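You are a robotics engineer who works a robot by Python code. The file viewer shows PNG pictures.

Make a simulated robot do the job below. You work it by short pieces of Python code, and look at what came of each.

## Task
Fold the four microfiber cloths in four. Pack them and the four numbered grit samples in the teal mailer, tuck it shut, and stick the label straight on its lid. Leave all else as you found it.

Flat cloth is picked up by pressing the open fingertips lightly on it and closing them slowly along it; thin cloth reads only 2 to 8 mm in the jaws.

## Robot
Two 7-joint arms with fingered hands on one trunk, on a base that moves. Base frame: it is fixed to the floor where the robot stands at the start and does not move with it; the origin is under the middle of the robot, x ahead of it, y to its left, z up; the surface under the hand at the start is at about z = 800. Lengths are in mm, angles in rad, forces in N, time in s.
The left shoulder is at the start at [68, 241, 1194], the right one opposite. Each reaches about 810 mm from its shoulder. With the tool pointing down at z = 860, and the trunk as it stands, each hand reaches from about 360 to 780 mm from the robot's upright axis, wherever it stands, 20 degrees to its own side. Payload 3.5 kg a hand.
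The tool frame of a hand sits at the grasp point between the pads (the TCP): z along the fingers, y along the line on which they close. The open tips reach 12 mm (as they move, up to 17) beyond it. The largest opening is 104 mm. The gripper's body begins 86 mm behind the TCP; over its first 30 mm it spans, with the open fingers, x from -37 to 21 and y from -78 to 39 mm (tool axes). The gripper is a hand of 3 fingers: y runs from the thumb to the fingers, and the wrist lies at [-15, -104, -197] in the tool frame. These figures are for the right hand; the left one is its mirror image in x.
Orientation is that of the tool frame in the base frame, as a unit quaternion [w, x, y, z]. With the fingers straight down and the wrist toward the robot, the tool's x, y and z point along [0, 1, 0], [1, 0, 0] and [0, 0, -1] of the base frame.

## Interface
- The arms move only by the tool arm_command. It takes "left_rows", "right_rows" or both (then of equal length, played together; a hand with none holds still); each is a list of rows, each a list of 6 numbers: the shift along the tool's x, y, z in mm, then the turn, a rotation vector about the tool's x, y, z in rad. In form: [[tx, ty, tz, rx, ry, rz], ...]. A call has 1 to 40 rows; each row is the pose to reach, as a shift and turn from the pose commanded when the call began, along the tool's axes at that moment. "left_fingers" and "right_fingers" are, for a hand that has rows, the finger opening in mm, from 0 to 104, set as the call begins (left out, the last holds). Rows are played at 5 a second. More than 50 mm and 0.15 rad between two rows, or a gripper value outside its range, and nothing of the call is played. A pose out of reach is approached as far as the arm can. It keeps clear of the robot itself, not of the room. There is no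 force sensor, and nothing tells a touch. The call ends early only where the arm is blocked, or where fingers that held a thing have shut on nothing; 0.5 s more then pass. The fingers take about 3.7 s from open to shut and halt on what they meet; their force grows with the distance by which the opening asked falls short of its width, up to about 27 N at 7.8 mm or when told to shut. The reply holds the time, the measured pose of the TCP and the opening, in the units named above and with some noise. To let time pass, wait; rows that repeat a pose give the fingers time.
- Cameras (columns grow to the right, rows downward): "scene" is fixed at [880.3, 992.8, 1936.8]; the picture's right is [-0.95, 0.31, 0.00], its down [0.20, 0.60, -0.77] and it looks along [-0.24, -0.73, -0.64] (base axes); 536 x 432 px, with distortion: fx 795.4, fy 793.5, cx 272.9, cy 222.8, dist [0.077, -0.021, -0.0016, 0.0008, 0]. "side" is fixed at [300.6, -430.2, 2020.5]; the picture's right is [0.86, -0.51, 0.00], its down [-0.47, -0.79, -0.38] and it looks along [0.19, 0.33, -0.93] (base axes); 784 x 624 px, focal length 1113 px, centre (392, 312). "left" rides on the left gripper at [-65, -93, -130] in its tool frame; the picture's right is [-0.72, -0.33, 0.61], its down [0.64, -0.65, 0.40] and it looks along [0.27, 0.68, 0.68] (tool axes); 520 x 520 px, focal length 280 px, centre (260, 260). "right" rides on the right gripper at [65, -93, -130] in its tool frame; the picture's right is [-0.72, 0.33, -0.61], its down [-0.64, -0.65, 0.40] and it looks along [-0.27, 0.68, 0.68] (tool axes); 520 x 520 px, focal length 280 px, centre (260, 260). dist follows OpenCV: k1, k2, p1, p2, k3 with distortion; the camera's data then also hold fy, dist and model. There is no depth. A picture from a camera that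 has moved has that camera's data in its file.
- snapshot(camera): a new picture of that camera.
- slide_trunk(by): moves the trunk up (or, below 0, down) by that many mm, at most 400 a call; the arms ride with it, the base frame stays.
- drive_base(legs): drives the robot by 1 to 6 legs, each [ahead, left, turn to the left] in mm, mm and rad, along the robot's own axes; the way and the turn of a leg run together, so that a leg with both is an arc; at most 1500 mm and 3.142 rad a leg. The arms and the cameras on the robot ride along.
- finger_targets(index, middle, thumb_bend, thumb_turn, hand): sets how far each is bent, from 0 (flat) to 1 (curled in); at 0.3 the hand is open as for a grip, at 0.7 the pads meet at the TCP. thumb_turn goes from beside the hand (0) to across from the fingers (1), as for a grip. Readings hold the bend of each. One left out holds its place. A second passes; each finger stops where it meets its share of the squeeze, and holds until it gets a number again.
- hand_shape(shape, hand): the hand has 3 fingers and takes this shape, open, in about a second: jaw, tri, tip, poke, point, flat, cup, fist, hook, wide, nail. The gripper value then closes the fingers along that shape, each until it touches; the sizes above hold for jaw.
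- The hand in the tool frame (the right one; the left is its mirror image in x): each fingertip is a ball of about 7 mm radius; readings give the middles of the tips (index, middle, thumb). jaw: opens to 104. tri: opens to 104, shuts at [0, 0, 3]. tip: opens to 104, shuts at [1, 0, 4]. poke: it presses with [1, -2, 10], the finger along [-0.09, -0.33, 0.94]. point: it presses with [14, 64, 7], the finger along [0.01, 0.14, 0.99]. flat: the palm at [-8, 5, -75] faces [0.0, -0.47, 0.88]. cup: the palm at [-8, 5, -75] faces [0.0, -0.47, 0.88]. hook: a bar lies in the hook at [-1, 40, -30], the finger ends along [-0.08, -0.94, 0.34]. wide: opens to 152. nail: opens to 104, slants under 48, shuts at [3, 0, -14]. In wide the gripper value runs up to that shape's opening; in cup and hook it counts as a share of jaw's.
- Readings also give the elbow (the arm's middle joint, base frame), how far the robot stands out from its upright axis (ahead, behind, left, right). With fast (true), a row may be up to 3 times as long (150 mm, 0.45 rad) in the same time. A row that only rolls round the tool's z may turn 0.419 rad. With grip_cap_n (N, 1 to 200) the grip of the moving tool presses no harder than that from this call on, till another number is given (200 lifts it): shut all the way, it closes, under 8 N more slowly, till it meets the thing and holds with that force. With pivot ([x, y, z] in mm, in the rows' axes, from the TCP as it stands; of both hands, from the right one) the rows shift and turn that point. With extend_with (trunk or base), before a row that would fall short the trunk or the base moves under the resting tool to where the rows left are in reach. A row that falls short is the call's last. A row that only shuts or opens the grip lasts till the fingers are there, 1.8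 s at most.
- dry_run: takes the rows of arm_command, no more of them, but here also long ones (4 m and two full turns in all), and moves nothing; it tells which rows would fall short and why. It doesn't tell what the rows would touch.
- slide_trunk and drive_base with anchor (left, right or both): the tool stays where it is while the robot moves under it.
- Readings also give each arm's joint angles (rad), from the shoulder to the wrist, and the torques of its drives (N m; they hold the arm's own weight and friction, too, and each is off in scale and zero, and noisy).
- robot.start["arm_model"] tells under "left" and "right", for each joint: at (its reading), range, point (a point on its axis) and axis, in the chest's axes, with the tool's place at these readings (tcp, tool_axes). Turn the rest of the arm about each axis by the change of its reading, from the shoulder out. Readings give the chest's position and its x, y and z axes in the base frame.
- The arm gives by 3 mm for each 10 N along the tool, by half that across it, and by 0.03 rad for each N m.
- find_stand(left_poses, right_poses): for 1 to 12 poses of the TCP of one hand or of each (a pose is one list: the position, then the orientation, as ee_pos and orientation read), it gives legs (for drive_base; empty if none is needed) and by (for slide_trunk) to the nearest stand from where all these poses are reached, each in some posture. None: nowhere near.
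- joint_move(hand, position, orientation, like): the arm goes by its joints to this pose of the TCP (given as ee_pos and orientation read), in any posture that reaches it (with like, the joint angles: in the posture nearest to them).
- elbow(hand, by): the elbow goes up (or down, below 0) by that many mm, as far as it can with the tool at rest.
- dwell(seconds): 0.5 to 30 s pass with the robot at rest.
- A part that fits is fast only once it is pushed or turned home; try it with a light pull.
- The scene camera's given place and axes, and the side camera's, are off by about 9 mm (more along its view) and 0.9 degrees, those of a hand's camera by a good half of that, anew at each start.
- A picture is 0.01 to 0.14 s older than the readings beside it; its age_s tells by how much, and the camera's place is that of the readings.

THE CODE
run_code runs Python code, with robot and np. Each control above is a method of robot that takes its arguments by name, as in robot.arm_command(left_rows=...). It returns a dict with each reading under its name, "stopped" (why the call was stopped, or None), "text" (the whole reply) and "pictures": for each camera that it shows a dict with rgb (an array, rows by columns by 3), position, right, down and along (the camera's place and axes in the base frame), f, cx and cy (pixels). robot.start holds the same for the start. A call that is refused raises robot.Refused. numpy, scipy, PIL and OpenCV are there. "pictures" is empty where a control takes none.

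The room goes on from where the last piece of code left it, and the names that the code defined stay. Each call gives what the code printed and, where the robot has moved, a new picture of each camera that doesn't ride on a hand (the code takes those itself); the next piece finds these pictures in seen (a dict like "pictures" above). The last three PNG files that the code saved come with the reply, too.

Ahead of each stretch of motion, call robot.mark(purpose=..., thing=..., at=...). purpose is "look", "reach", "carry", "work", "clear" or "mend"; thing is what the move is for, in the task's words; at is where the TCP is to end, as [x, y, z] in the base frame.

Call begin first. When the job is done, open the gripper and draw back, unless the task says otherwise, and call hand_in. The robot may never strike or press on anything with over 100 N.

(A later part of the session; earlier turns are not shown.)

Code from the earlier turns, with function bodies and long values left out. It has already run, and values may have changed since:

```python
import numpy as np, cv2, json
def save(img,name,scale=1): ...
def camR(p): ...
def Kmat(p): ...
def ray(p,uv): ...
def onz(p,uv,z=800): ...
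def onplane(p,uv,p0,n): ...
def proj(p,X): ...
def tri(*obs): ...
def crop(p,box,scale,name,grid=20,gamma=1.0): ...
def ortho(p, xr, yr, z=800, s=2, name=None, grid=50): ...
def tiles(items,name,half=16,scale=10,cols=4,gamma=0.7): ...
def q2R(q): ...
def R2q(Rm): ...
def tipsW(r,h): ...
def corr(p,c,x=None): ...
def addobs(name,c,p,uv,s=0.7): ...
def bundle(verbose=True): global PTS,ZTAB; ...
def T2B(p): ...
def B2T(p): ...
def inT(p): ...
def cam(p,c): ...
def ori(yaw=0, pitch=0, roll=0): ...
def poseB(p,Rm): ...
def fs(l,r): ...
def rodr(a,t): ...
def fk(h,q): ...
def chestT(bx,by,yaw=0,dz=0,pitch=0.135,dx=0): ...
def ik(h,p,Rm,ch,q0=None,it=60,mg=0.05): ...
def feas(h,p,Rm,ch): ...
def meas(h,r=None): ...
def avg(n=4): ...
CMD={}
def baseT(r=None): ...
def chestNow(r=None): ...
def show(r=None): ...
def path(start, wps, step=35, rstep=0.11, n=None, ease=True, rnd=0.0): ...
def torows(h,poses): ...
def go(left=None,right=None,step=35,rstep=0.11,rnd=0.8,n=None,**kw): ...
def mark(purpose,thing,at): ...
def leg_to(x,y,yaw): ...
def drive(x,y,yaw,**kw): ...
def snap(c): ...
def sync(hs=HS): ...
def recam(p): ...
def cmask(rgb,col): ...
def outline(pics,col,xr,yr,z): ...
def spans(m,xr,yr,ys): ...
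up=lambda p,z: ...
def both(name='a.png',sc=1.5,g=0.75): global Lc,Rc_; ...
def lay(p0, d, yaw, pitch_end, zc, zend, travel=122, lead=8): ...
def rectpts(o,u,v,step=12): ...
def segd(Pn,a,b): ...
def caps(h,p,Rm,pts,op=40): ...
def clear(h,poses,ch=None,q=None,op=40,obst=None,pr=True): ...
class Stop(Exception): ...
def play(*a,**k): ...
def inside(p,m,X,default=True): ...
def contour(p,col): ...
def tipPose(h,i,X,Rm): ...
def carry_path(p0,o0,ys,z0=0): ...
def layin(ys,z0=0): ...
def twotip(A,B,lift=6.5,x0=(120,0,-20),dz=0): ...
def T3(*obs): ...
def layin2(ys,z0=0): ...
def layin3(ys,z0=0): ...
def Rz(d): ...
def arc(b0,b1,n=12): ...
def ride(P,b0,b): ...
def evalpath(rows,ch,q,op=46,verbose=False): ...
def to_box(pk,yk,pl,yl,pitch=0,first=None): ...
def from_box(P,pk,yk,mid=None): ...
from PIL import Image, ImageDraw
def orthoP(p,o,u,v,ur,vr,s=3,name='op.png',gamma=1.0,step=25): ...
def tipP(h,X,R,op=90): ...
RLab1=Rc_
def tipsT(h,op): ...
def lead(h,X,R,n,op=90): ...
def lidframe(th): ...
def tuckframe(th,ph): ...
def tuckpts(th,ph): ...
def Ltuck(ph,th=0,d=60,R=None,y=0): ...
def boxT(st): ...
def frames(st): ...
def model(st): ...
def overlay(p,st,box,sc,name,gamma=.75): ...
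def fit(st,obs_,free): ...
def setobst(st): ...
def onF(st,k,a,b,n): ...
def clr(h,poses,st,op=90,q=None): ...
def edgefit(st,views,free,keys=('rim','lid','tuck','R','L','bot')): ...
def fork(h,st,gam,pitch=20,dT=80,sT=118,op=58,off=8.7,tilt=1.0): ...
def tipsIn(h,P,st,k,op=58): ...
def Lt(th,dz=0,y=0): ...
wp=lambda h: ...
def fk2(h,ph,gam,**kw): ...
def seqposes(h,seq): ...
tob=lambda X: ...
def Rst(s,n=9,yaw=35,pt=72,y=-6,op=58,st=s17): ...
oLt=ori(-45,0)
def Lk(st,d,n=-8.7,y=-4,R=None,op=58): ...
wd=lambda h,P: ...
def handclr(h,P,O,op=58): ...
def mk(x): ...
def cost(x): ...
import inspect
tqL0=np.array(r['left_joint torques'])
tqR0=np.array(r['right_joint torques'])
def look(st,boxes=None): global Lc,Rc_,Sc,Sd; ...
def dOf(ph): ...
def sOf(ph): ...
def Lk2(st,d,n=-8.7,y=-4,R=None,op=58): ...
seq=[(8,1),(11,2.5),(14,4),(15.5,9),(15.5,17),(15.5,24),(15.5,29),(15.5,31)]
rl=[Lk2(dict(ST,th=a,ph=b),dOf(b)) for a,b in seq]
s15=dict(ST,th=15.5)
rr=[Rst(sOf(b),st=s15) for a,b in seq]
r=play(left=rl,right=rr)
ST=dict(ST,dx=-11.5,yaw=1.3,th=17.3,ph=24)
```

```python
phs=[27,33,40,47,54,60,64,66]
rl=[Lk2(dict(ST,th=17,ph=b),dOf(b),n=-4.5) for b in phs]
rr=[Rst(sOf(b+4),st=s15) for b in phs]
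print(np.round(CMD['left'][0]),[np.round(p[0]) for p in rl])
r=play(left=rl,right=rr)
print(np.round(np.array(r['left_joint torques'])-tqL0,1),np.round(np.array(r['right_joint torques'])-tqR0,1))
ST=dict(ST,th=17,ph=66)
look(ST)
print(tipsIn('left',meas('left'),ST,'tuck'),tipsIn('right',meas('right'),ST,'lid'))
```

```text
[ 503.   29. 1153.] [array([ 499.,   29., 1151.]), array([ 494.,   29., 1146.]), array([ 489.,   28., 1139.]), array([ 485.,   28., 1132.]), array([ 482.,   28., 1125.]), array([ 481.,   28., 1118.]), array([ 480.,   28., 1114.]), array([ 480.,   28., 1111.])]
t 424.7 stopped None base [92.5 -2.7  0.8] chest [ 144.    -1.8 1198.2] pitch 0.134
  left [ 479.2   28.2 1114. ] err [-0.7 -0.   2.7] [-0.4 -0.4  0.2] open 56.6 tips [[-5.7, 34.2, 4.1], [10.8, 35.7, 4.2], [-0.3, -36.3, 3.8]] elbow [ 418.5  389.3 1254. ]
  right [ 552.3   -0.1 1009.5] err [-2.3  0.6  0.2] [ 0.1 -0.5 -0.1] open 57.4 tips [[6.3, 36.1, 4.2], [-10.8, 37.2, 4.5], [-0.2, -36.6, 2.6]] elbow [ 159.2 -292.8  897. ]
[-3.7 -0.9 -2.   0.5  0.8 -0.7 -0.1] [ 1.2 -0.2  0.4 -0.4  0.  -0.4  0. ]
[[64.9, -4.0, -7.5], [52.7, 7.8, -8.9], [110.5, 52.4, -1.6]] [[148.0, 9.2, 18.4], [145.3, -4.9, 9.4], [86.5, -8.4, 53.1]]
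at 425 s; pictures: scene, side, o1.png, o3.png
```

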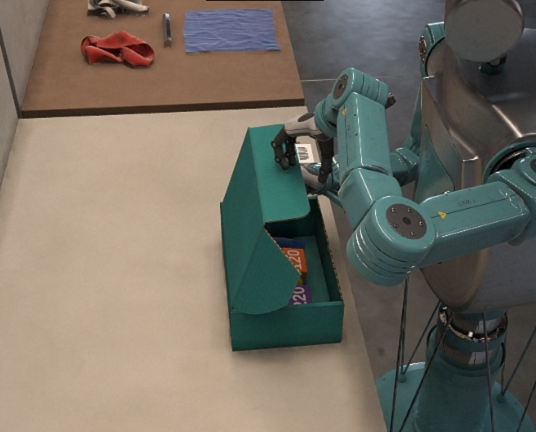

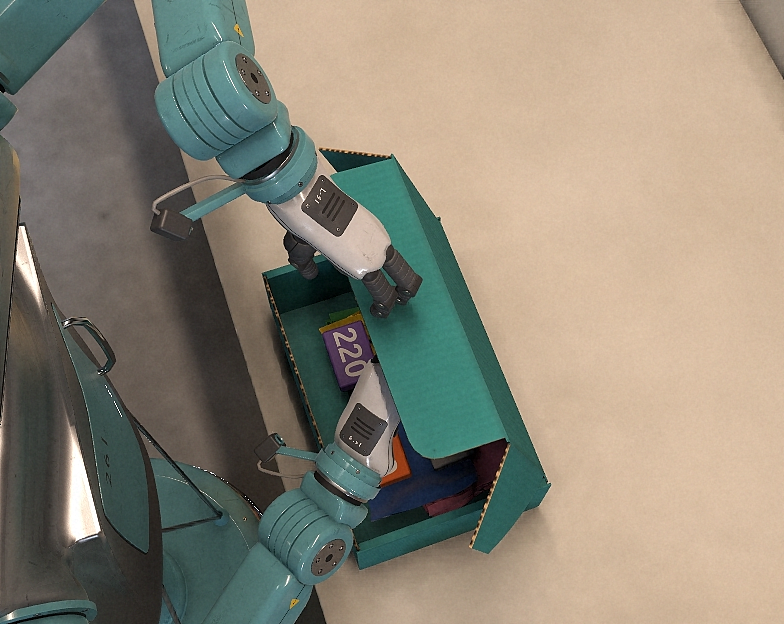

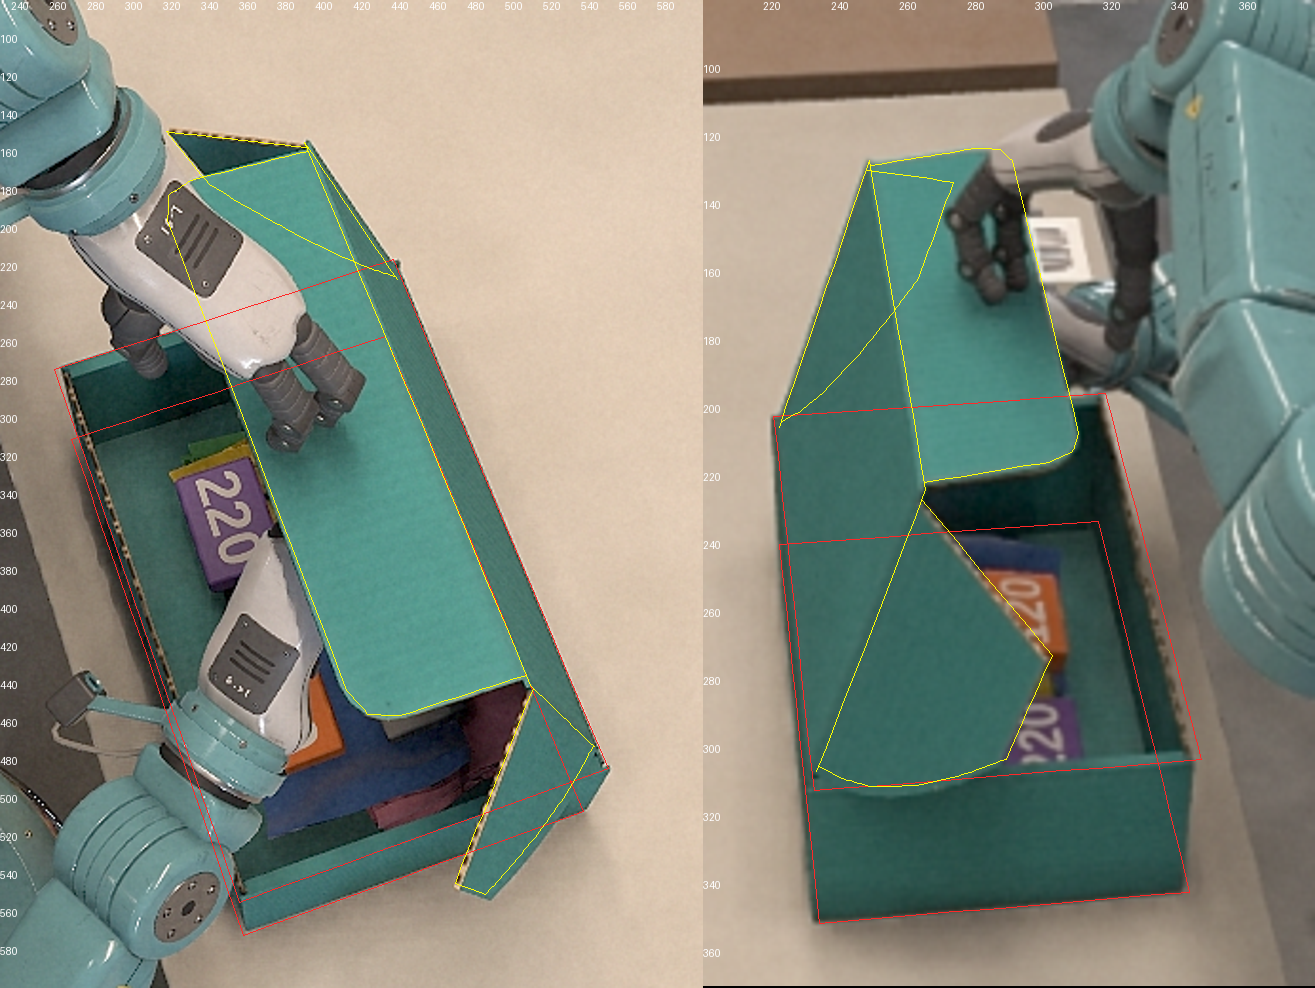

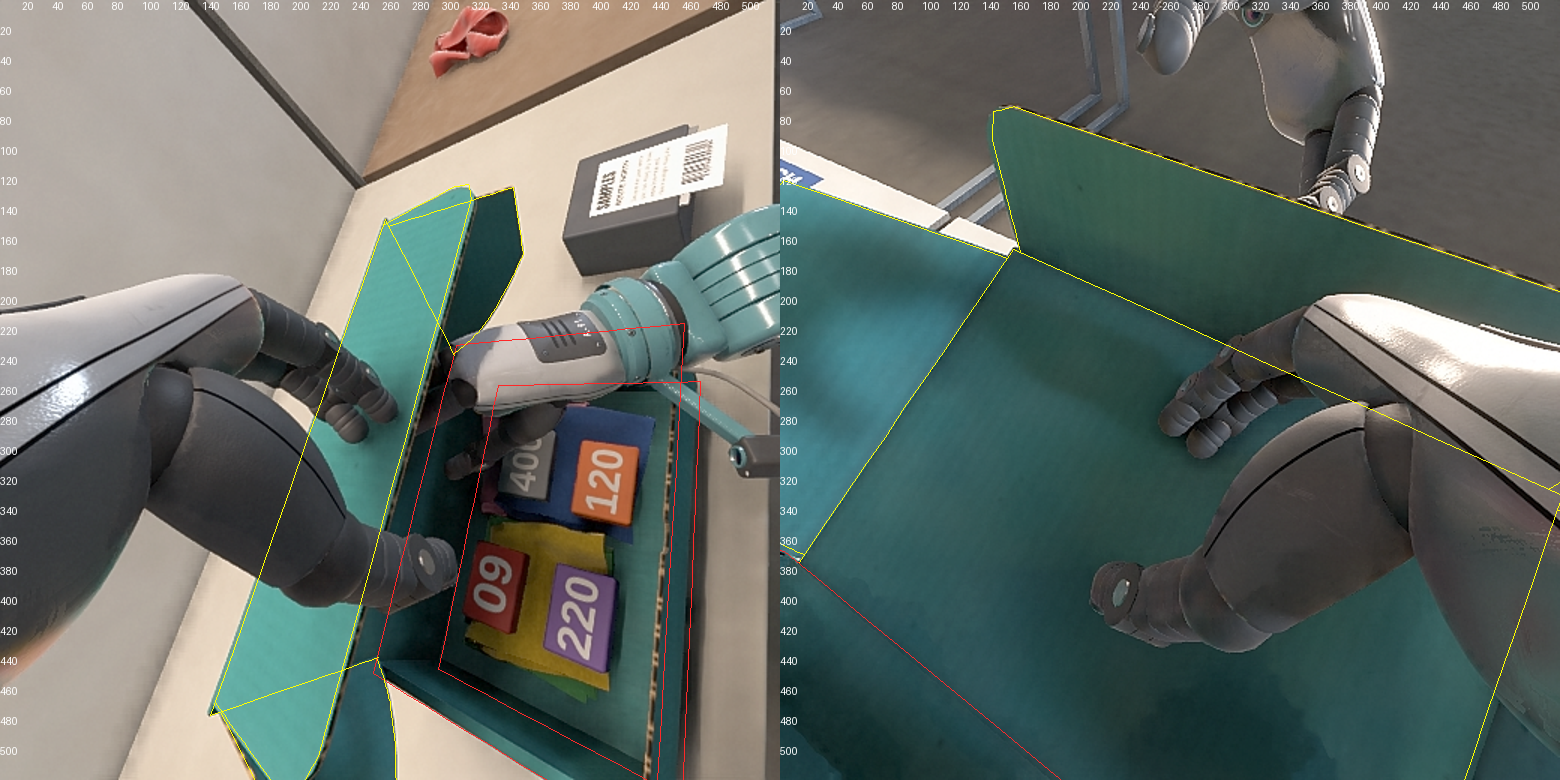

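```python
ST=dict(ST,dx=-8,yaw=1.2,th=18,ph=64.5)
def strad(h,st,sF=175,sT=148,b=58,op=80,roll=0,nF=-8.7,off=8.7):
    """thumb tip on the side flap's outer face, leading fingertip on the lid's back"""
    k='R' if h=='right' else 'L'; F=frames(st); O,a,bb,n=F[k]; H,s_,Y,nl=F['lid']; sg=1 if h=='right' else -1
    X=O+sT*a+b*bb-off*n
    T_=tipsT(h,op); w0=(X-H)@Y
    def mk(w,dn):
        Xf=H+sF*s_+(nF+dn)*nl+(w0+sg*w)*Y; v=(Xf-X)/np.linalg.norm(Xf-X)
        R=ori(np.degrees(np.arctan2(v[1],v[0])),np.degrees(np.arcsin(v[2])),sg*roll); return Xf,R
    dn=0
    for it in range(8):
        dd=((X-H)@nl-(nF+dn)); w=np.sqrt(max((op+14.5)**2-dd**2-(sF-sT)**2,100))
        Xf,R=mk(w,dn); p=X-R@T_[2]
        dn+=nF-max(((T_[:2]@R.T+p)-H)@nl)
    return (p,R)
def yp(R): 
    y=R[:,1]; return np.round([np.degrees(np.arctan2(y[1],y[0])),np.degrees(np.arcsin(y[2]))])
print(np.round(ori(0,0,20),2))
for roll in (-20,0,20):
  print('roll',roll)
  for th,sF,sT in ((8,180,150),(25,172,146),(40,165,146),(60,160,148)):
    s_=dict(ST,th=th,ph=80,R=96,L=96)
    for h in ('right','left'):
        P=strad(h,s_,sF,sT,roll=roll)
        q,e=feas(h,P[0],P[1],chestNow())
        print(th,h,np.round(P[0]),yp(P[1]),round(wd(h,P)),tipsIn(h,P,s_,'lid',op=80)[:2],clr(h,[P],s_,op=80,q=q))
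```

```text
[[ 0.   1.   0. ]
 [ 0.9  0.   0.3]
 [ 0.3  0.  -0.9]]
roll -20
8 right [ 580. -117. 1069.] [42. 25.] 252 [[178.1, -89.0, -8.7], [182.2, -102.7, -17.8]] ({'walls': (133, 'thumb'), 'disp': (55, 'elbow'), 'lid': (-2, 'fing'), 'tuck': (-2, 'fing'), 'R': (-1, 'thumb'), 'L': (217, 'fing2')}, 0.2, array([ 351., -376.,  996.]))
8 left [ 575.  126. 1069.] [-39.  25.] 249 [[178.1, 89.0, -8.7], [182.2, 102.7, -17.8]] ({'walls': (133, 'thumb'), 'disp': (435, 'fing'), 'lid': (-2, 'fing'), 'tuck': (-2, 'fing'), 'R': (217, 'fing2'), 'L': (-1, 'thumb')}, 0.0, array([ 357.,  468., 1167.]))
25 right [ 538. -118. 1043.] [48. 35.] 209 [[171.4, -87.8, -8.7], [171.8, -101.1, -19.2]] ({'walls': (101, 'thumb'), 'disp': (131, 'elbow'), 'lid': (-1, 'fing'), 'tuck': (2, 'fing'), 'R': (1, 'thumb'), 'L': (221, 'fing2')}, 32.7, array([ 284., -467., 1030.]))
25 left [ 533.  125. 1043.] [-46.  35.] 205 [[171.4, 87.8, -8.7], [171.8, 101.1, -19.2]] ({'walls': (101, 'thumb'), 'disp': (421, 'fing'), 'lid': (-1, 'fing'), 'tuck': (2, 'fing'), 'R': (221, 'fing2'), 'L': (1, 'thumb')}, 36.6, array([ 308.,  503., 1182.]))
40 right [ 508. -118. 1013.] [56. 40.] 210 [[165.8, -85.8, -8.7], [162.2, -98.1, -19.9]] ({'walls': (67, 'thumb'), 'disp': (139, 'fore'), 'lid': (-1, 'fing'), 'tuck': (8, 'fing2'), 'R': (1, 'thumb'), 'L': (223, 'fing2')}, 29.3, array([ 207., -486., 1021.]))
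40 left [ 503.  123. 1013.] [-53.  40.] 205 [[165.8, 85.8, -8.7], [162.2, 98.1, -19.9]] ({'walls': (67, 'thumb'), 'disp': (408, 'fing'), 'lid': (-1, 'fing'), 'tuck': (8, 'fing2'), 'R': (223, 'fing2'), 'L': (1, 'thumb')}, 33.0, array([ 262.,  521., 1149.]))
60 right [ 481. -118.  966.] [69. 46.] 259 [[162.9, -84.5, -8.7], [153.5, -94.4, -18.8]] ({'walls': (16, 'thumb'), 'disp': (89, 'wrist'), 'lid': (-1, 'fing'), 'tuck': (16, 'fing2'), 'R': (0, 'thumb'), 'L': (221, 'fing')}, 0.0, array([ 134., -461.,  988.]))
60 left [476. 122. 966.] [-66.  46.] 255 [[162.9, 84.5, -8.7], [153.5, 94.4, -18.8]] ({'walls': (16, 'thumb'), 'disp': (391, 'fing'), 'lid': (-1, 'fing'), 'tuck': (16, 'fing2'), 'R': (221, 'fing'), 'L': (0, 'thumb')}, 0.1, array([ 201.,  522., 1097.]))
roll 0
8 right [ 581. -119. 1070.] [41. 25.] 290 [[180.1, -89.9, -8.7], [178.6, -103.0, -19.4]] ({'walls': (133, 'thumb'), 'disp': (54, 'elbow'), 'lid': (0, 'fing'), 'tuck': (2, 'fing'), 'R': (0, 'thumb'), 'L': (228, 'fing2')}, 0.0, array([ 340., -380.,  989.]))
8 left [ 576.  127. 1070.] [-38.  25.] 285 [[180.1, 89.9, -8.7], [178.6, 103.0, -19.4]] ({'walls': (133, 'thumb'), 'disp': (436, 'fing'), 'lid': (0, 'fing'), 'tuck': (2, 'fing'), 'R': (228, 'fing2'), 'L': (0, 'thumb')}, 0.0, array([ 320.,  494., 1156.]))
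25 right [ 539. -119. 1044.] [48. 35.] 256 [[173.4, -88.7, -8.7], [168.2, -100.4, -19.9]] ({'walls': (101, 'thumb'), 'disp': (94, 'elbow'), 'lid': (-1, 'fing'), 'tuck': (8, 'fing'), 'R': (1, 'thumb'), 'L': (226, 'fing')}, 0.0, array([ 257., -397.,  952.]))
25 left [ 533.  126. 1044.] [-45.  35.] 251 [[173.4, 88.7, -8.7], [168.2, 100.4, -19.9]] ({'walls': (101, 'thumb'), 'disp': (421, 'fing'), 'lid': (-1, 'fing'), 'tuck': (8, 'fing'), 'R': (226, 'fing'), 'L': (1, 'thumb')}, 0.0, array([ 265.,  519., 1149.]))
40 right [ 509. -119. 1013.] [56. 40.] 263 [[167.7, -86.4, -8.7], [158.8, -96.3, -19.3]] ({'walls': (67, 'thumb'), 'disp': (122, 'fore'), 'lid': (-1, 'fing'), 'tuck': (14, 'fing2'), 'R': (1, 'thumb'), 'L': (223, 'fing')}, 0.0, array([ 200., -411.,  947.]))
40 left [ 504.  124. 1013.] [-53.  40.] 257 [[167.7, 86.4, -8.7], [158.8, 96.3, -19.3]] ({'walls': (67, 'thumb'), 'disp': (407, 'fing'), 'lid': (-1, 'fing'), 'tuck': (14, 'fing2'), 'R': (223, 'fing'), 'L': (1, 'thumb')}, 0.1, array([ 238.,  527., 1142.]))
60 right [ 482. -118.  966.] [69. 45.] 313 [[164.5, -84.9, -8.7], [150.9, -91.2, -16.6]] ({'walls': (16, 'thumb'), 'disp': (85, 'fore'), 'lid': (-1, 'fing'), 'tuck': (24, 'palm'), 'R': (0, 'thumb'), 'L': (220, 'fing')}, 0.0, array([ 171., -421.,  951.]))
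60 left [477. 122. 966.] [-67.  45.] 307 [[164.5, 84.9, -8.7], [150.9, 91.2, -16.6]] ({'walls': (16, 'thumb'), 'disp': (390, 'fing'), 'lid': (-1, 'fing'), 'tuck': (24, 'palm'), 'R': (220, 'fing'), 'L': (0, 'thumb')}, 0.1, array([ 242.,  525., 1136.]))
roll 20
8 right [ 582. -120. 1070.] [41. 25.] 342 [[182.0, -91.0, -8.7], [175.1, -101.8, -19.9]] ({'walls': (133, 'thumb'), 'disp': (50, 'elbow'), 'lid': (0, 'fing'), 'tuck': (5, 'fing'), 'R': (0, 'thumb'), 'L': (228, 'fing')}, 0.1, array([ 336., -374.,  982.]))
8 left [ 577.  128. 1070.] [-38.  25.] 337 [[182.0, 91.0, -8.7], [175.1, 101.8, -19.9]] ({'walls': (133, 'thumb'), 'disp': (436, 'fing'), 'lid': (0, 'fing'), 'tuck': (5, 'fing'), 'R': (228, 'fing'), 'L': (0, 'thumb')}, 0.0, array([ 306.,  501., 1147.]))
25 right [ 539. -120. 1043.] [48. 35.] 321 [[175.2, -89.5, -8.7], [165.0, -98.1, -19.2]] ({'walls': (101, 'thumb'), 'disp': (81, 'elbow'), 'lid': (-1, 'fing'), 'tuck': (12, 'fing'), 'R': (1, 'thumb'), 'L': (226, 'fing')}, 0.0, array([ 272., -392.,  954.]))
25 left [ 534.  126. 1043.] [-45.  35.] 315 [[175.2, 89.5, -8.7], [165.0, 98.1, -19.2]] ({'walls': (101, 'thumb'), 'disp': (421, 'fing'), 'lid': (-1, 'fing'), 'tuck': (12, 'fing'), 'R': (226, 'fing'), 'L': (1, 'thumb')}, 0.0, array([ 267.,  519., 1151.]))
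40 right [ 510. -119. 1013.] [56. 39.] 332 [[169.4, -87.0, -8.7], [156.1, -93.1, -17.5]] ({'walls': (67, 'thumb'), 'disp': (89, 'fore'), 'lid': (-2, 'fing'), 'tuck': (19, 'fing'), 'R': (1, 'thumb'), 'L': (222, 'fing')}, 0.1, array([ 238., -398.,  946.]))
40 left [ 505.  124. 1013.] [-54.  39.] 326 [[169.4, 87.0, -8.7], [156.1, 93.1, -17.5]] ({'walls': (67, 'thumb'), 'disp': (406, 'fing'), 'lid': (-2, 'fing'), 'tuck': (19, 'fing'), 'R': (222, 'fing'), 'L': (1, 'thumb')}, 0.1, array([ 249.,  517., 1112.]))
60 right [ 483. -118.  965.] [70. 44.] 379 [[165.6, -85.1, -8.7], [149.3, -87.1, -13.3]] ({'walls': (16, 'thumb'), 'disp': (56, 'fore'), 'lid': (-2, 'fing'), 'tuck': (26, 'fing'), 'R': (0, 'thumb'), 'L': (218, 'fing')}, 0.0, array([ 230., -395.,  942.]))
60 left [478. 122. 965.] [-68.  44.] 374 [[165.6, 85.1, -8.7], [149.3, 87.1, -13.3]] ({'walls': (16, 'thumb'), 'disp': (388, 'fing'), 'lid': (-2, 'fing'), 'tuck': (26, 'fing'), 'R': (218, 'fing'), 'L': (0, 'thumb')}, 0.1, array([ 336.,  486., 1212.]))
at 425 s; pictures: none, as the robot has not moved
```

```python
sRest=dict(ST,th=9,ph=76); s96=dict(sRest,R=97,L=97)
def start(h,st,up=0):
    P=strad(h,dict(st,R=97,L=97),180,150,b=56,roll=10); F=frames(st)['lid']; sg=1 if h=='right' else -1
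    return (P[0]-sg*51*F[2]-23*F[3]+up*F[1],P[1])
SR,SL=start('right',sRest,62),start('left',sRest,62)
print(np.round(SR[0]),np.round(SL[0]),tipsIn('right',start('right',sRest),sRest,'R',op=80))
N=20
rr=path(CMD['right'],[((500,-32,1008),ori(40,72)),((458,-72,1010),ori(52,70)),((448,-125,1058),ori(72,62)),((490,-160,1135),ori(70,48,5)),SR],step=27,rstep=.11,n=N,rnd=.9)
phs=[67,70,75,82,89,95,99,101]
rl=[Lk2(dict(ST,ph=b),dOf(b),n=-5.5) for b in phs]
rl+=path(rl[-1],[(rl[-1][0]+np.array([22,10,55]),oLt),((540,110,1150),SL[1]),SL],step=22,n=N-len(phs),rnd=.9)
q=None
for i in range(N):
    sts=[dict(ST,ph=phs[i])] if i<len(phs) else ([dict(ST,ph=95,th=16),sRest] if i<10 else [sRest,dict(sRest,th=13,ph=55)])
    out=[]
    for s_ in sts:
        c=clear('right',[rr[i]],op=80,obst=setobst(s_),q=q,pr=False); out.append({k:v[:2] for k,v in c[0].items() if v[0]<25})
    q=c[2]
    cl=clr('left',[rl[i]],sts[-1],op=80)
    print(i,np.round(rr[i][0]),round(wd('right',rr[i])),out,round(c[1],1),'| L',np.round(rl[i][0]),round(wd('left',rl[i])),{k:v for k,v in cl[0].items() if v[0]<25})
r=play(left=rl,right=rr,dry=True);print(r['text'][:300])
```

```text
[ 594. -168. 1134.] [ 587.  177. 1134.] [[181.1, -29.3, -14.6], [176.6, -30.4, -30.9], [150.0, 60.0, -17.8]]
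0 [ 544.   -7. 1009.] 320 [{'lid': (3, 'fing'), 'tuck': (1, 'fing2')}] 0.0 | L [ 480.   28. 1109.] 306 {'tuck': (-7, 'fing')}
1 [ 523.  -19. 1009.] 305 [{'lid': (24, 'fing'), 'tuck': (1, 'fing2')}] 0.0 | L [ 480.   28. 1106.] 304 {'tuck': (-8, 'fing')}
2 [ 503.  -32. 1008.] 291 [{'tuck': (-4, 'fing2')}] 0.0 | L [ 480.   28. 1101.] 303 {'tuck': (-9, 'fing')}
3 [ 484.  -47. 1009.] 281 [{'tuck': (-8, 'fing2')}] 0.0 | L [ 481.   28. 1095.] 301 {'tuck': (-9, 'fing')}
4 [ 468.  -64. 1011.] 274 [{'tuck': (1, 'fing')}] 0.0 | L [ 482.   28. 1089.] 300 {'tuck': (-9, 'fing')}
5 [ 458.  -79. 1018.] 270 [{'tuck': (7, 'fing')}] 0.0 | L [ 483.   28. 1084.] 300 {'lid': (23, 'fing2'), 'tuck': (-9, 'fing')}
6 [ 454.  -93. 1029.] 268 [{'tuck': (17, 'fing')}] 0.0 | L [ 484.   28. 1081.] 300 {'lid': (21, 'fing2'), 'tuck': (-9, 'fing')}
7 [ 451. -107. 1042.] 272 [{}] 0.0 | L [ 485.   28. 1079.] 300 {'lid': (19, 'fing2'), 'tuck': (-9, 'fing')}
8 [ 451. -120. 1056.] 280 [{}, {}] 0.1 | L [ 489.   30. 1089.] 306 {'tuck': (-11, 'fing')}
9 [ 456. -131. 1073.] 282 [{}, {}] 0.1 | L [ 497.   34. 1110.] 319 {'tuck': (-10, 'fing')}
10 [ 467. -141. 1092.] 285 [{}, {'tuck': (17, 'fing')}] 0.2 | L [ 506.   40. 1128.] 330 {'tuck': (-6, 'fing')}
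11 [ 478. -150. 1112.] 294 [{}, {'tuck': (13, 'fing')}] 0.0 | L [ 514.   53. 1137.] 320 {'tuck': (10, 'fing')}
12 [ 490. -157. 1128.] 307 [{}, {'tuck': (18, 'fing')}] 0.1 | L [ 522.   70. 1141.] 306 {'tuck': (8, 'thumb')}
13 [ 505. -161. 1134.] 311 [{}, {'tuck': (23, 'fing')}] 0.1 | L [ 529.   87. 1145.] 296 {'tuck': (0, 'thumb')}
14 [ 523. -163. 1135.] 315 [{}, {}] 0.1 | L [ 538.  104. 1148.] 290 {'tuck': (-8, 'thumb')}
15 [ 541. -164. 1134.] 321 [{}, {}] 0.0 | L [ 549.  122. 1147.] 298 {'tuck': (-4, 'thumb')}
16 [ 558. -165. 1134.] 328 [{}, {}] 0.0 | L [ 561.  140. 1143.] 311 {'tuck': (13, 'thumb')}
17 [ 576. -167. 1134.] 337 [{}, {}] 0.1 | L [ 574.  159. 1138.] 326 {}
18 [ 589. -168. 1134.] 344 [{}, {}] 0.0 | L [ 583.  171. 1135.] 337 {}
19 [ 594. -168. 1134.] 347 [{}, {}] 0.0 | L [ 587.  177. 1134.] 341 {}
dry: every row is in reach
left fingertips at the last pose, as now bent (base frame): [[625.0, 19.0, 1146.0], [640.0, 26.0, 1144.0], [591.0, 73.0, 1115.0]]
right fingertips at the last pose, as now bent (base frame): [[570.0, -267.0, 1147.0], [580.0, -280.0, 1145.0], [516.0, -306.0, 1115.0]]
every row is in reach
left fingertips at the last pose, as now bent (base frame): [[625.0, 19.0, 1146.0], [640.0, 26.0, 1144.0], [591.0, 73.0, 1115.0]]
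right fingertips at the last pose, as now bent (base frame): [[570.0, -267.0, 1147.0], [580.0, -280.0, 1145.0], [516.0, -306.0, 1115.0]]
at 425 s; pictures: scene, side
```

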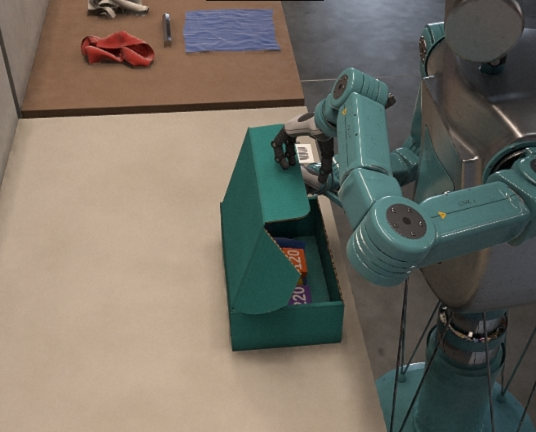

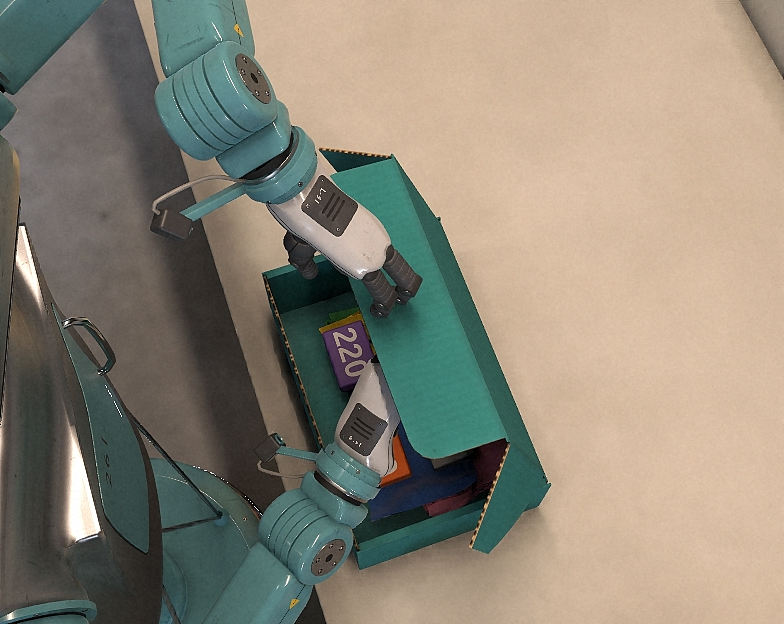

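```python
phs=[66,68,71,77,85,93,98,101]
rl=[Lk2(dict(ST,ph=b),dOf(b),n=-5.5) for b in phs]
mark('work','mailer tuck flap',rl[-1][0])
r=play(left=rl,right=rr[:8])
print(np.round(np.array(r['left_joint torques'])-tqL0,1))
ST=dict(ST,ph=100)
look(ST)
print(tipsIn('left',meas('left'),ST,'tuck'))
```

```text
t 427.4 stopped None base [92.5 -2.7  0.8] chest [ 144.    -1.8 1198.5] pitch 0.133
  left [ 483.5   28.8 1081.5] err [-1.5  0.4  2.5] [-0.4 -0.5 -0. ] open 57.8 tips [[-5.8, 35.6, 4.5], [10.8, 35.7, 4.2], [-0.3, -36.3, 3.8]] elbow [ 419.1  391.5 1239. ]
  right [ 450.9 -106.8 1041.5] err [-0.4  0.5 -0.5] [-0.2  0.  -0. ] open 57.1 tips [[6.3, 36.1, 4.2], [-10.8, 36.1, 4.9], [-0.2, -36.6, 2.6]] elbow [ 176.8 -514.1 1063. ]
[-3.5 -0.7 -2.1  0.   0.3 -0.6 -0. ]
[[60.1, -3.6, -13.7], [49.3, 8.2, -7.9], [100.7, 52.9, -34.9]]
at 427 s; pictures: scene, side, o1.png, o3.png
```

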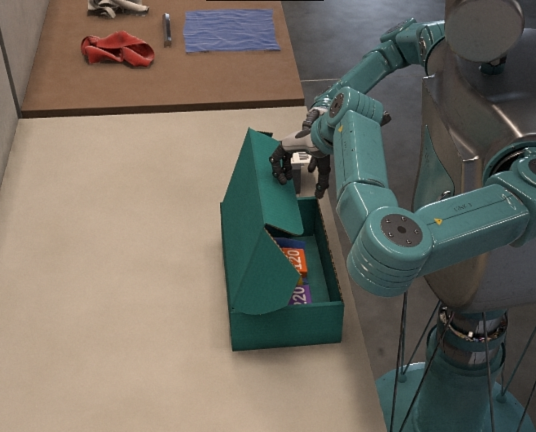

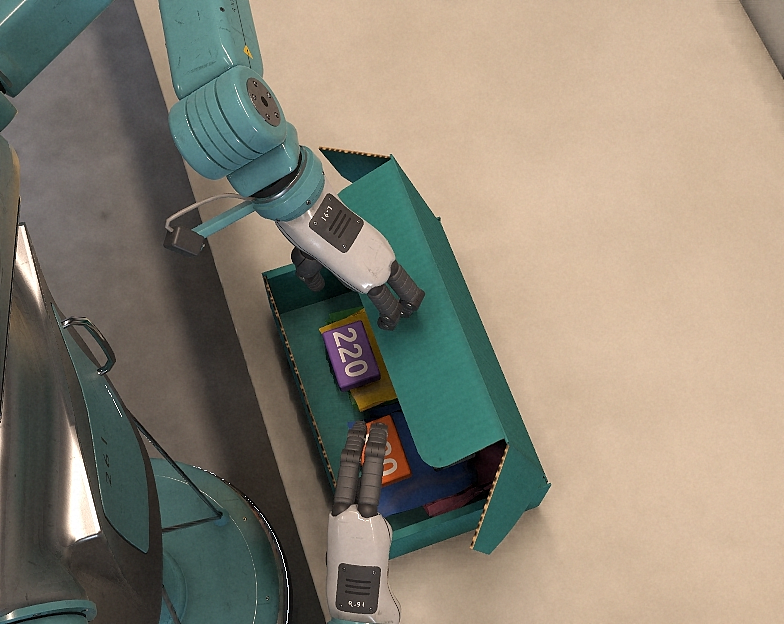

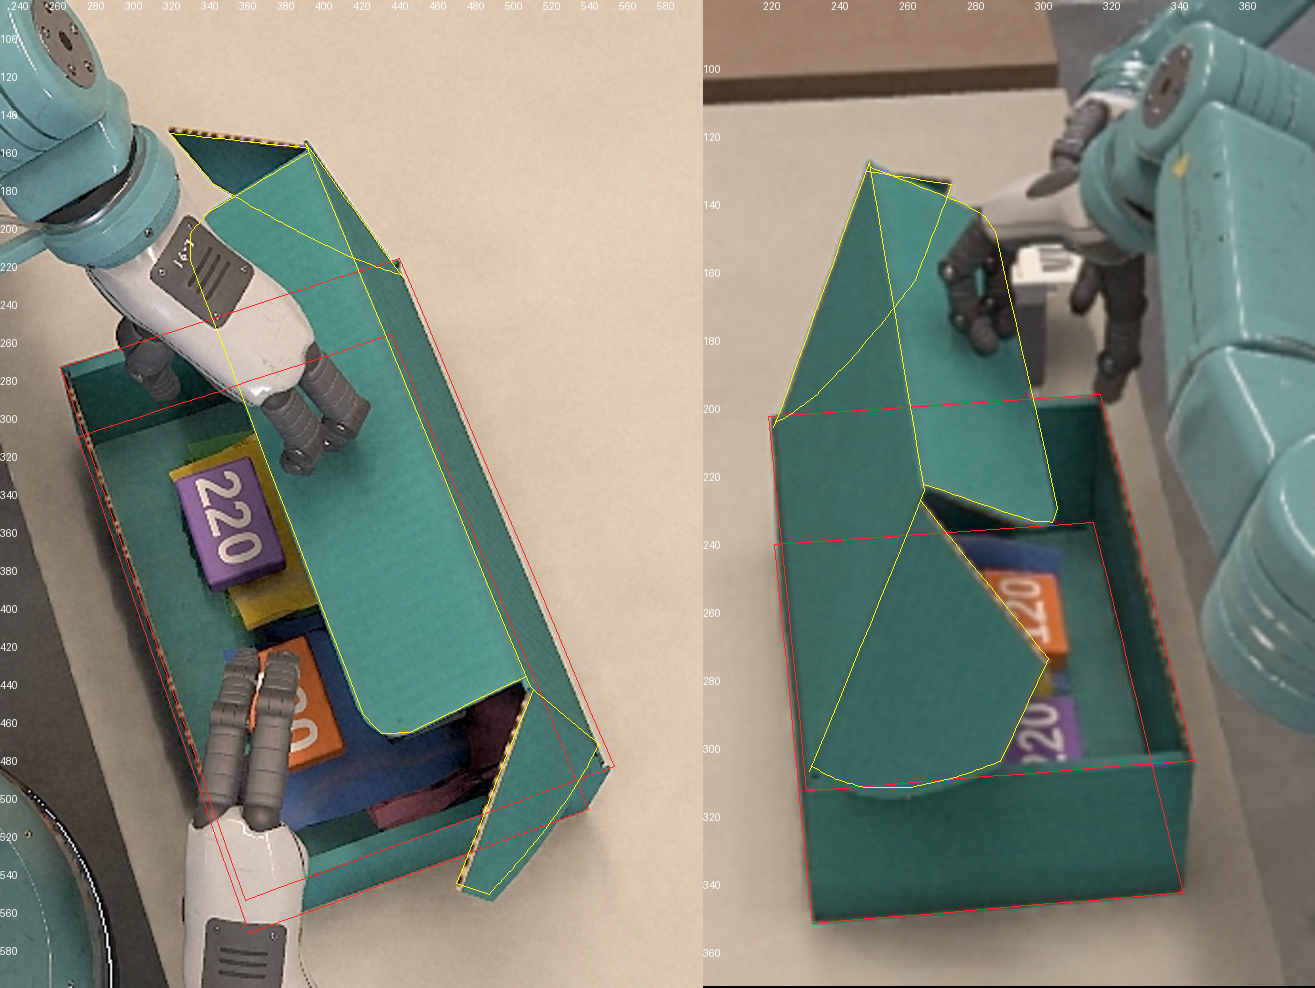

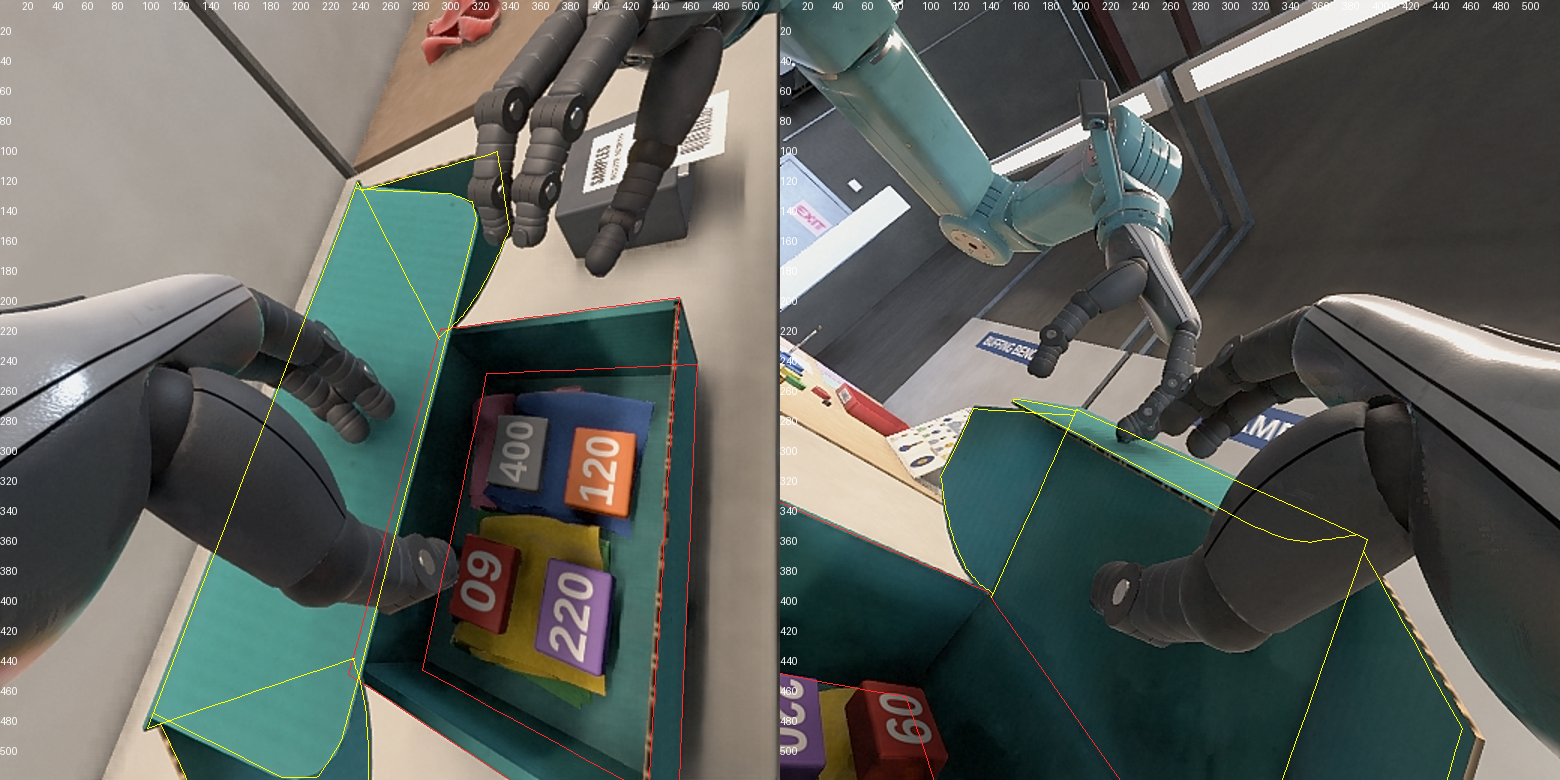

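```python
N=13
rr=path(CMD['right'],[((448,-130,1064),ori(74,61)),((487,-162,1137),ori(70,48,5)),SR],step=27,rstep=.11,n=N,rnd=.9)
rl=path(CMD['left'],[(CMD['left'][0]+np.array([22,8,62]),oLt),((535,95,1178),ori(-42,15,-5)),((570,165,1160),SL[1]),SL],step=22,n=N,rnd=.9)
for s_ in (sRest,dict(sRest,th=13,ph=55)):
    print(clr('right',rr,s_,op=80),clr('left',rl[3:],s_,op=80))
r=play(left=rl,right=rr,dry=True);assert 'every row' in r['text']
mark('reach','mailer side flaps and lid',SR[0])
r=play(left=rl,right=rr,lf=80,rf=80)
ST=dict(sRest);look(ST)
```

```text
({'walls': (86, 'thumb2'), 'disp': (102, 'wrist'), 'lid': (39, 'fing'), 'tuck': (34, 'fing'), 'R': (35, 'thumb'), 'L': (262, 'fing')}, 0.2, array([ 284., -501., 1301.])) ({'walls': (201, 'thumb'), 'disp': (390, 'fing'), 'lid': (43, 'fing'), 'tuck': (24, 'fing'), 'R': (156, 'fing'), 'L': (36, 'thumb')}, 0.1, array([ 287.,  514., 1191.]))
({'walls': (86, 'thumb2'), 'disp': (102, 'wrist'), 'lid': (44, 'fing'), 'tuck': (17, 'fing'), 'R': (39, 'thumb'), 'L': (256, 'fing')}, 0.2, array([ 284., -501., 1301.])) ({'walls': (201, 'thumb'), 'disp': (390, 'fing'), 'lid': (42, 'fing'), 'tuck': (15, 'fing'), 'R': (154, 'fing'), 'L': (38, 'thumb')}, 0.1, array([ 287.,  514., 1191.]))
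dry: every row is in reach
left fingertips at the last pose, as now bent (base frame): [[626.0, 17.0, 1147.0], [640.0, 26.0, 1144.0], [591.0, 73.0, 1115.0]]
right fingertips at the last pose, as now bent (base frame): [[570.0, -267.0, 1147.0], [579.0, -281.0, 1144.0], [516.0, -306.0, 1115.0]]
t 430.9 stopped None base [92.5 -2.8  0.8] chest [ 144.4   -1.8 1198.5] pitch 0.134
  left [ 586.5  177.1 1133.7] err [-0.1  0.3 -0.1] [-0.  -0.1 -0.1] open 80.2 tips [[-6.1, 47.0, 4.7], [11.2, 47.4, 3.1], [0.0, -48.7, 3.5]] elbow [ 286.9  514.1 1190. ]
  right [ 594.2 -167.4 1134.1] err [0.4 0.6 0.3] [ 0.  -0.3  0.1] open 78.0 tips [[5.5, 47.5, 4.3], [-10.6, 46.9, 4.0], [0.7, -48.1, 2.8]] elbow [ 285.1 -503.8 1293. ]
at 431 s; pictures: scene, side, o1.png, o3.png
```

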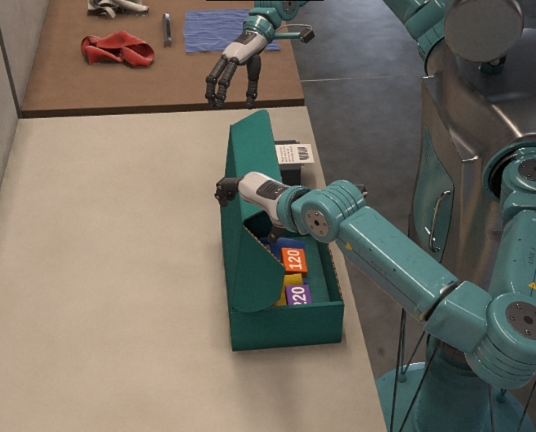

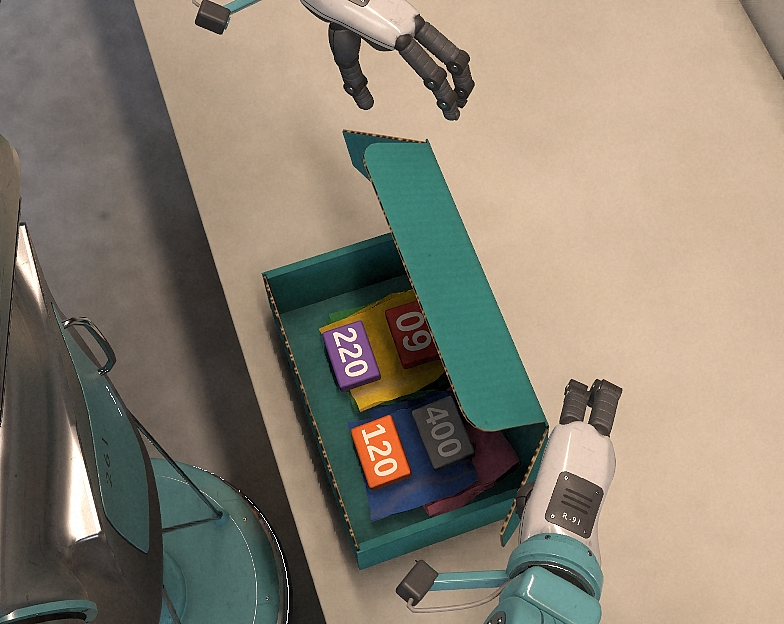

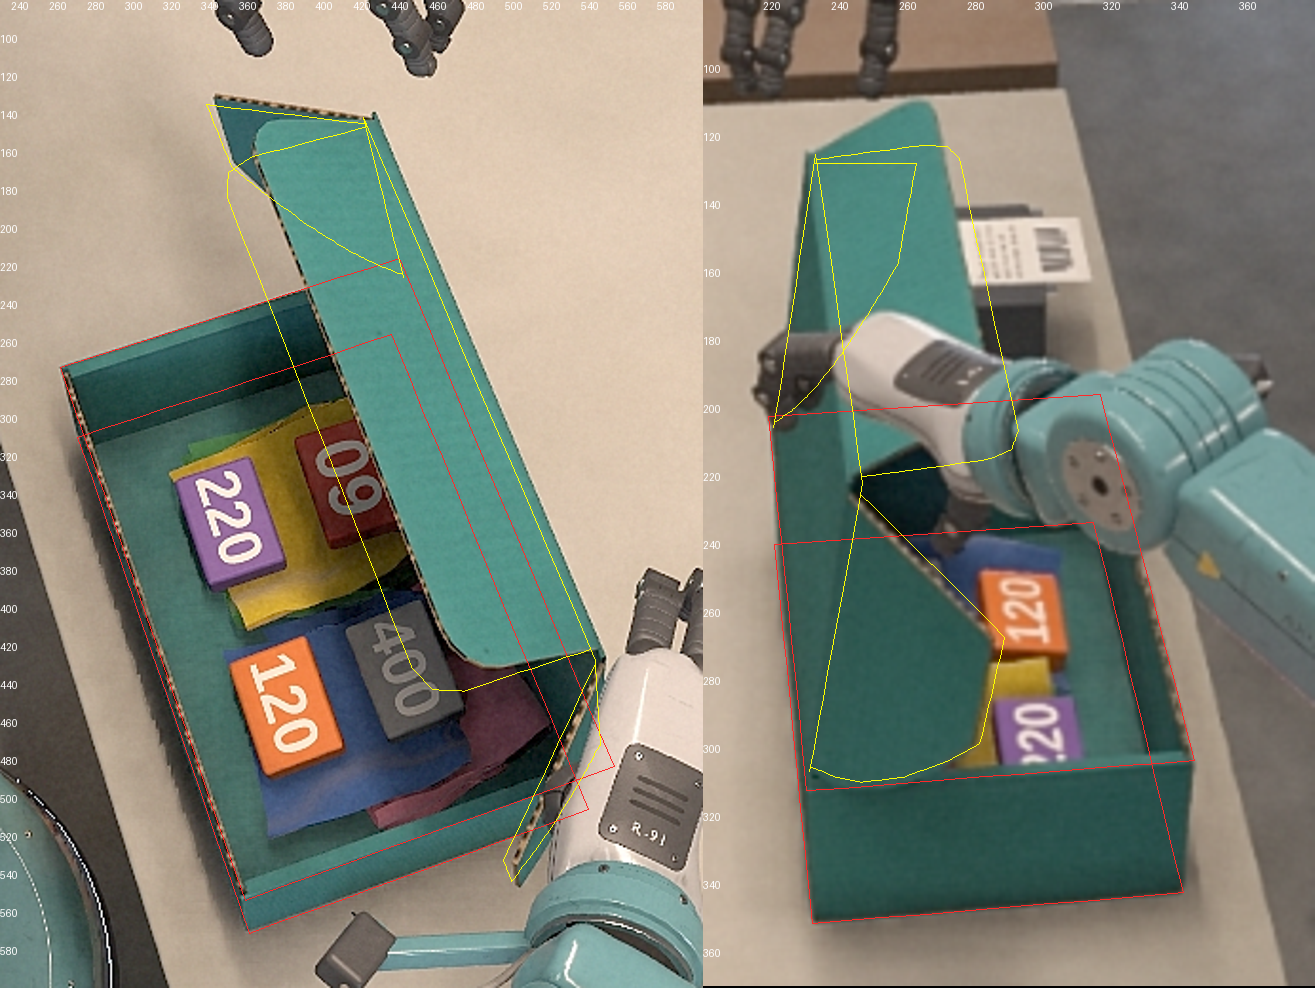

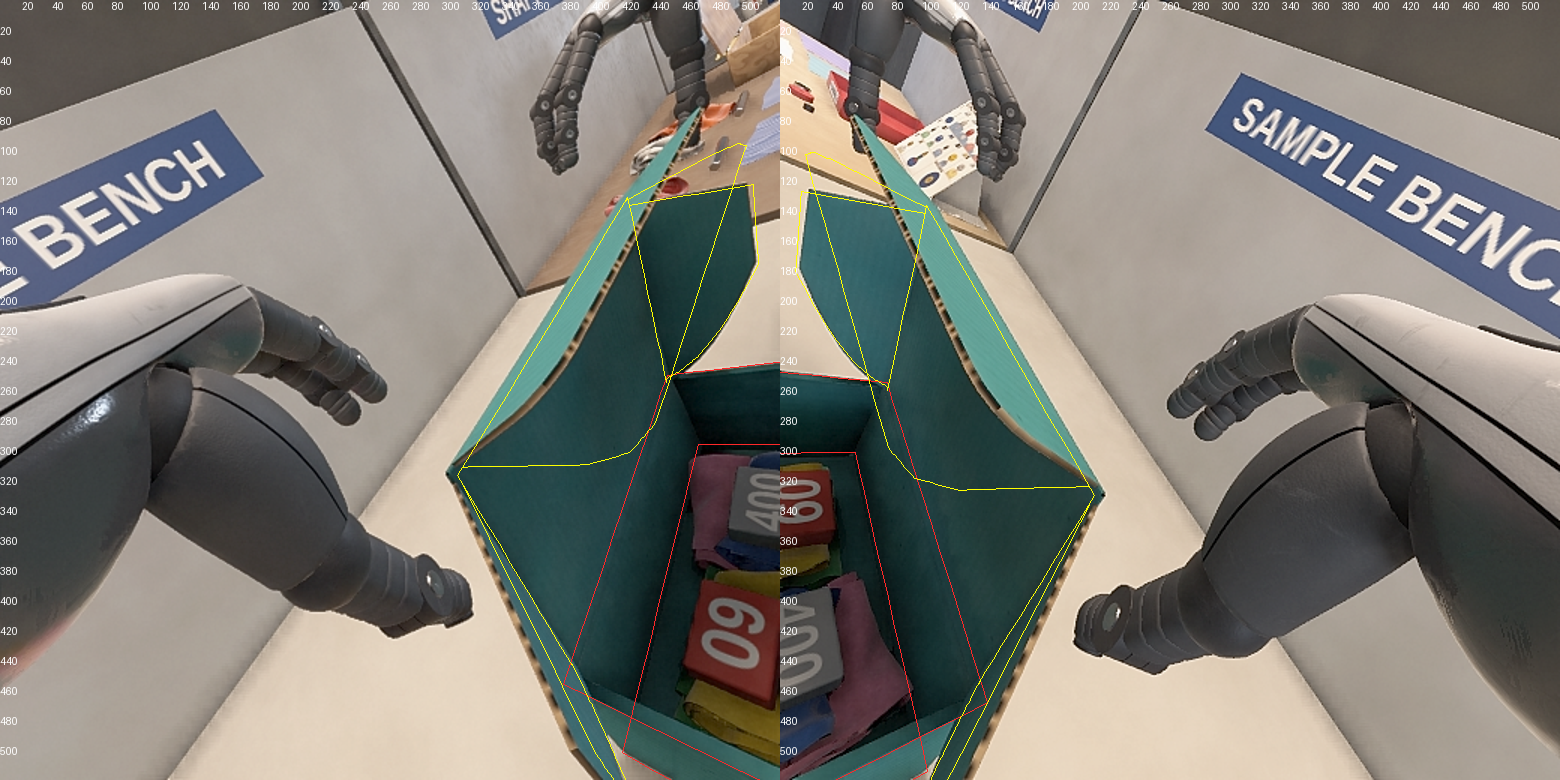

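```python
ST=dict(ST,th=8,ph=53)
look(ST)
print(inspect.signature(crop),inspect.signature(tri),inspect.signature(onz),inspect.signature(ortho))
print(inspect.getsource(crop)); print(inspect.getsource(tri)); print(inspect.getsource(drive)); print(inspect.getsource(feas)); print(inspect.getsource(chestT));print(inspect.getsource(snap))
print(np.round(RLab1['position']),np.round(RLab1['along'],2))
Image.fromarray(RLab1['rgb']).resize((1040,1040),Image.BICUBIC).save('lab.png')
```

```text
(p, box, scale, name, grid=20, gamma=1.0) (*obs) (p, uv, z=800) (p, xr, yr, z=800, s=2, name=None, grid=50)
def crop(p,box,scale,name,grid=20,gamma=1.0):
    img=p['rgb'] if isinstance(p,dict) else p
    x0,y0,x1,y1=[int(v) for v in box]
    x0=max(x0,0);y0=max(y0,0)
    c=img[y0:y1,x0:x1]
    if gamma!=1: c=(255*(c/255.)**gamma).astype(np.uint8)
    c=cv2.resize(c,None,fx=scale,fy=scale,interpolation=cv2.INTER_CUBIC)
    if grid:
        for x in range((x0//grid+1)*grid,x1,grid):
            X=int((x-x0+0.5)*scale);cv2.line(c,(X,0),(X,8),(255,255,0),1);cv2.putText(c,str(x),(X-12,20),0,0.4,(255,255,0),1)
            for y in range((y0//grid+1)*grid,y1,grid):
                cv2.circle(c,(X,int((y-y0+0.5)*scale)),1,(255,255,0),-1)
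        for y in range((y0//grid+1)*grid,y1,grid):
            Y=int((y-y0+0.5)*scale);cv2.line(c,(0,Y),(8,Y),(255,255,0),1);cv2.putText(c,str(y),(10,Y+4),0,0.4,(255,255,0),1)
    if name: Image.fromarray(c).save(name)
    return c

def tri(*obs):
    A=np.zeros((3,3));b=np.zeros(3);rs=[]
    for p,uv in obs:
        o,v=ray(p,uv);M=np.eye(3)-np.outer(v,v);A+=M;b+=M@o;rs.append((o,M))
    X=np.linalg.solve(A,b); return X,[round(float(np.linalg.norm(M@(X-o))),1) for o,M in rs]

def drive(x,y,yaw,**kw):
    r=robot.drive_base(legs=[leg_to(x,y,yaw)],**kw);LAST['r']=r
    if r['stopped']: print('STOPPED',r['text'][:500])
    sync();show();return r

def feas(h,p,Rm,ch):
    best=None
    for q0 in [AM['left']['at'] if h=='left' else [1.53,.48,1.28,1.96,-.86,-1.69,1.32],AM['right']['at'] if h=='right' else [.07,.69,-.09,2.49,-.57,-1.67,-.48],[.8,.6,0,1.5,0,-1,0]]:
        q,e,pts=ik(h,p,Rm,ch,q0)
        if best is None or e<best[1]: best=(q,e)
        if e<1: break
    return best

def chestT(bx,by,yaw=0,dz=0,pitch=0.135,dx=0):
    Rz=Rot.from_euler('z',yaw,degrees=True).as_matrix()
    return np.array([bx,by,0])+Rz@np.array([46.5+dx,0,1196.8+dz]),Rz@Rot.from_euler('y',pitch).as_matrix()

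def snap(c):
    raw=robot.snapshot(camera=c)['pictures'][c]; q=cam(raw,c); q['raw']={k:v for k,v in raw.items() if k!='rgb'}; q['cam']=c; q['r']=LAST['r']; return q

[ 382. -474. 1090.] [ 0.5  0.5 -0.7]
at 431 s; pictures: o1.png, o3.png, lab.png
```

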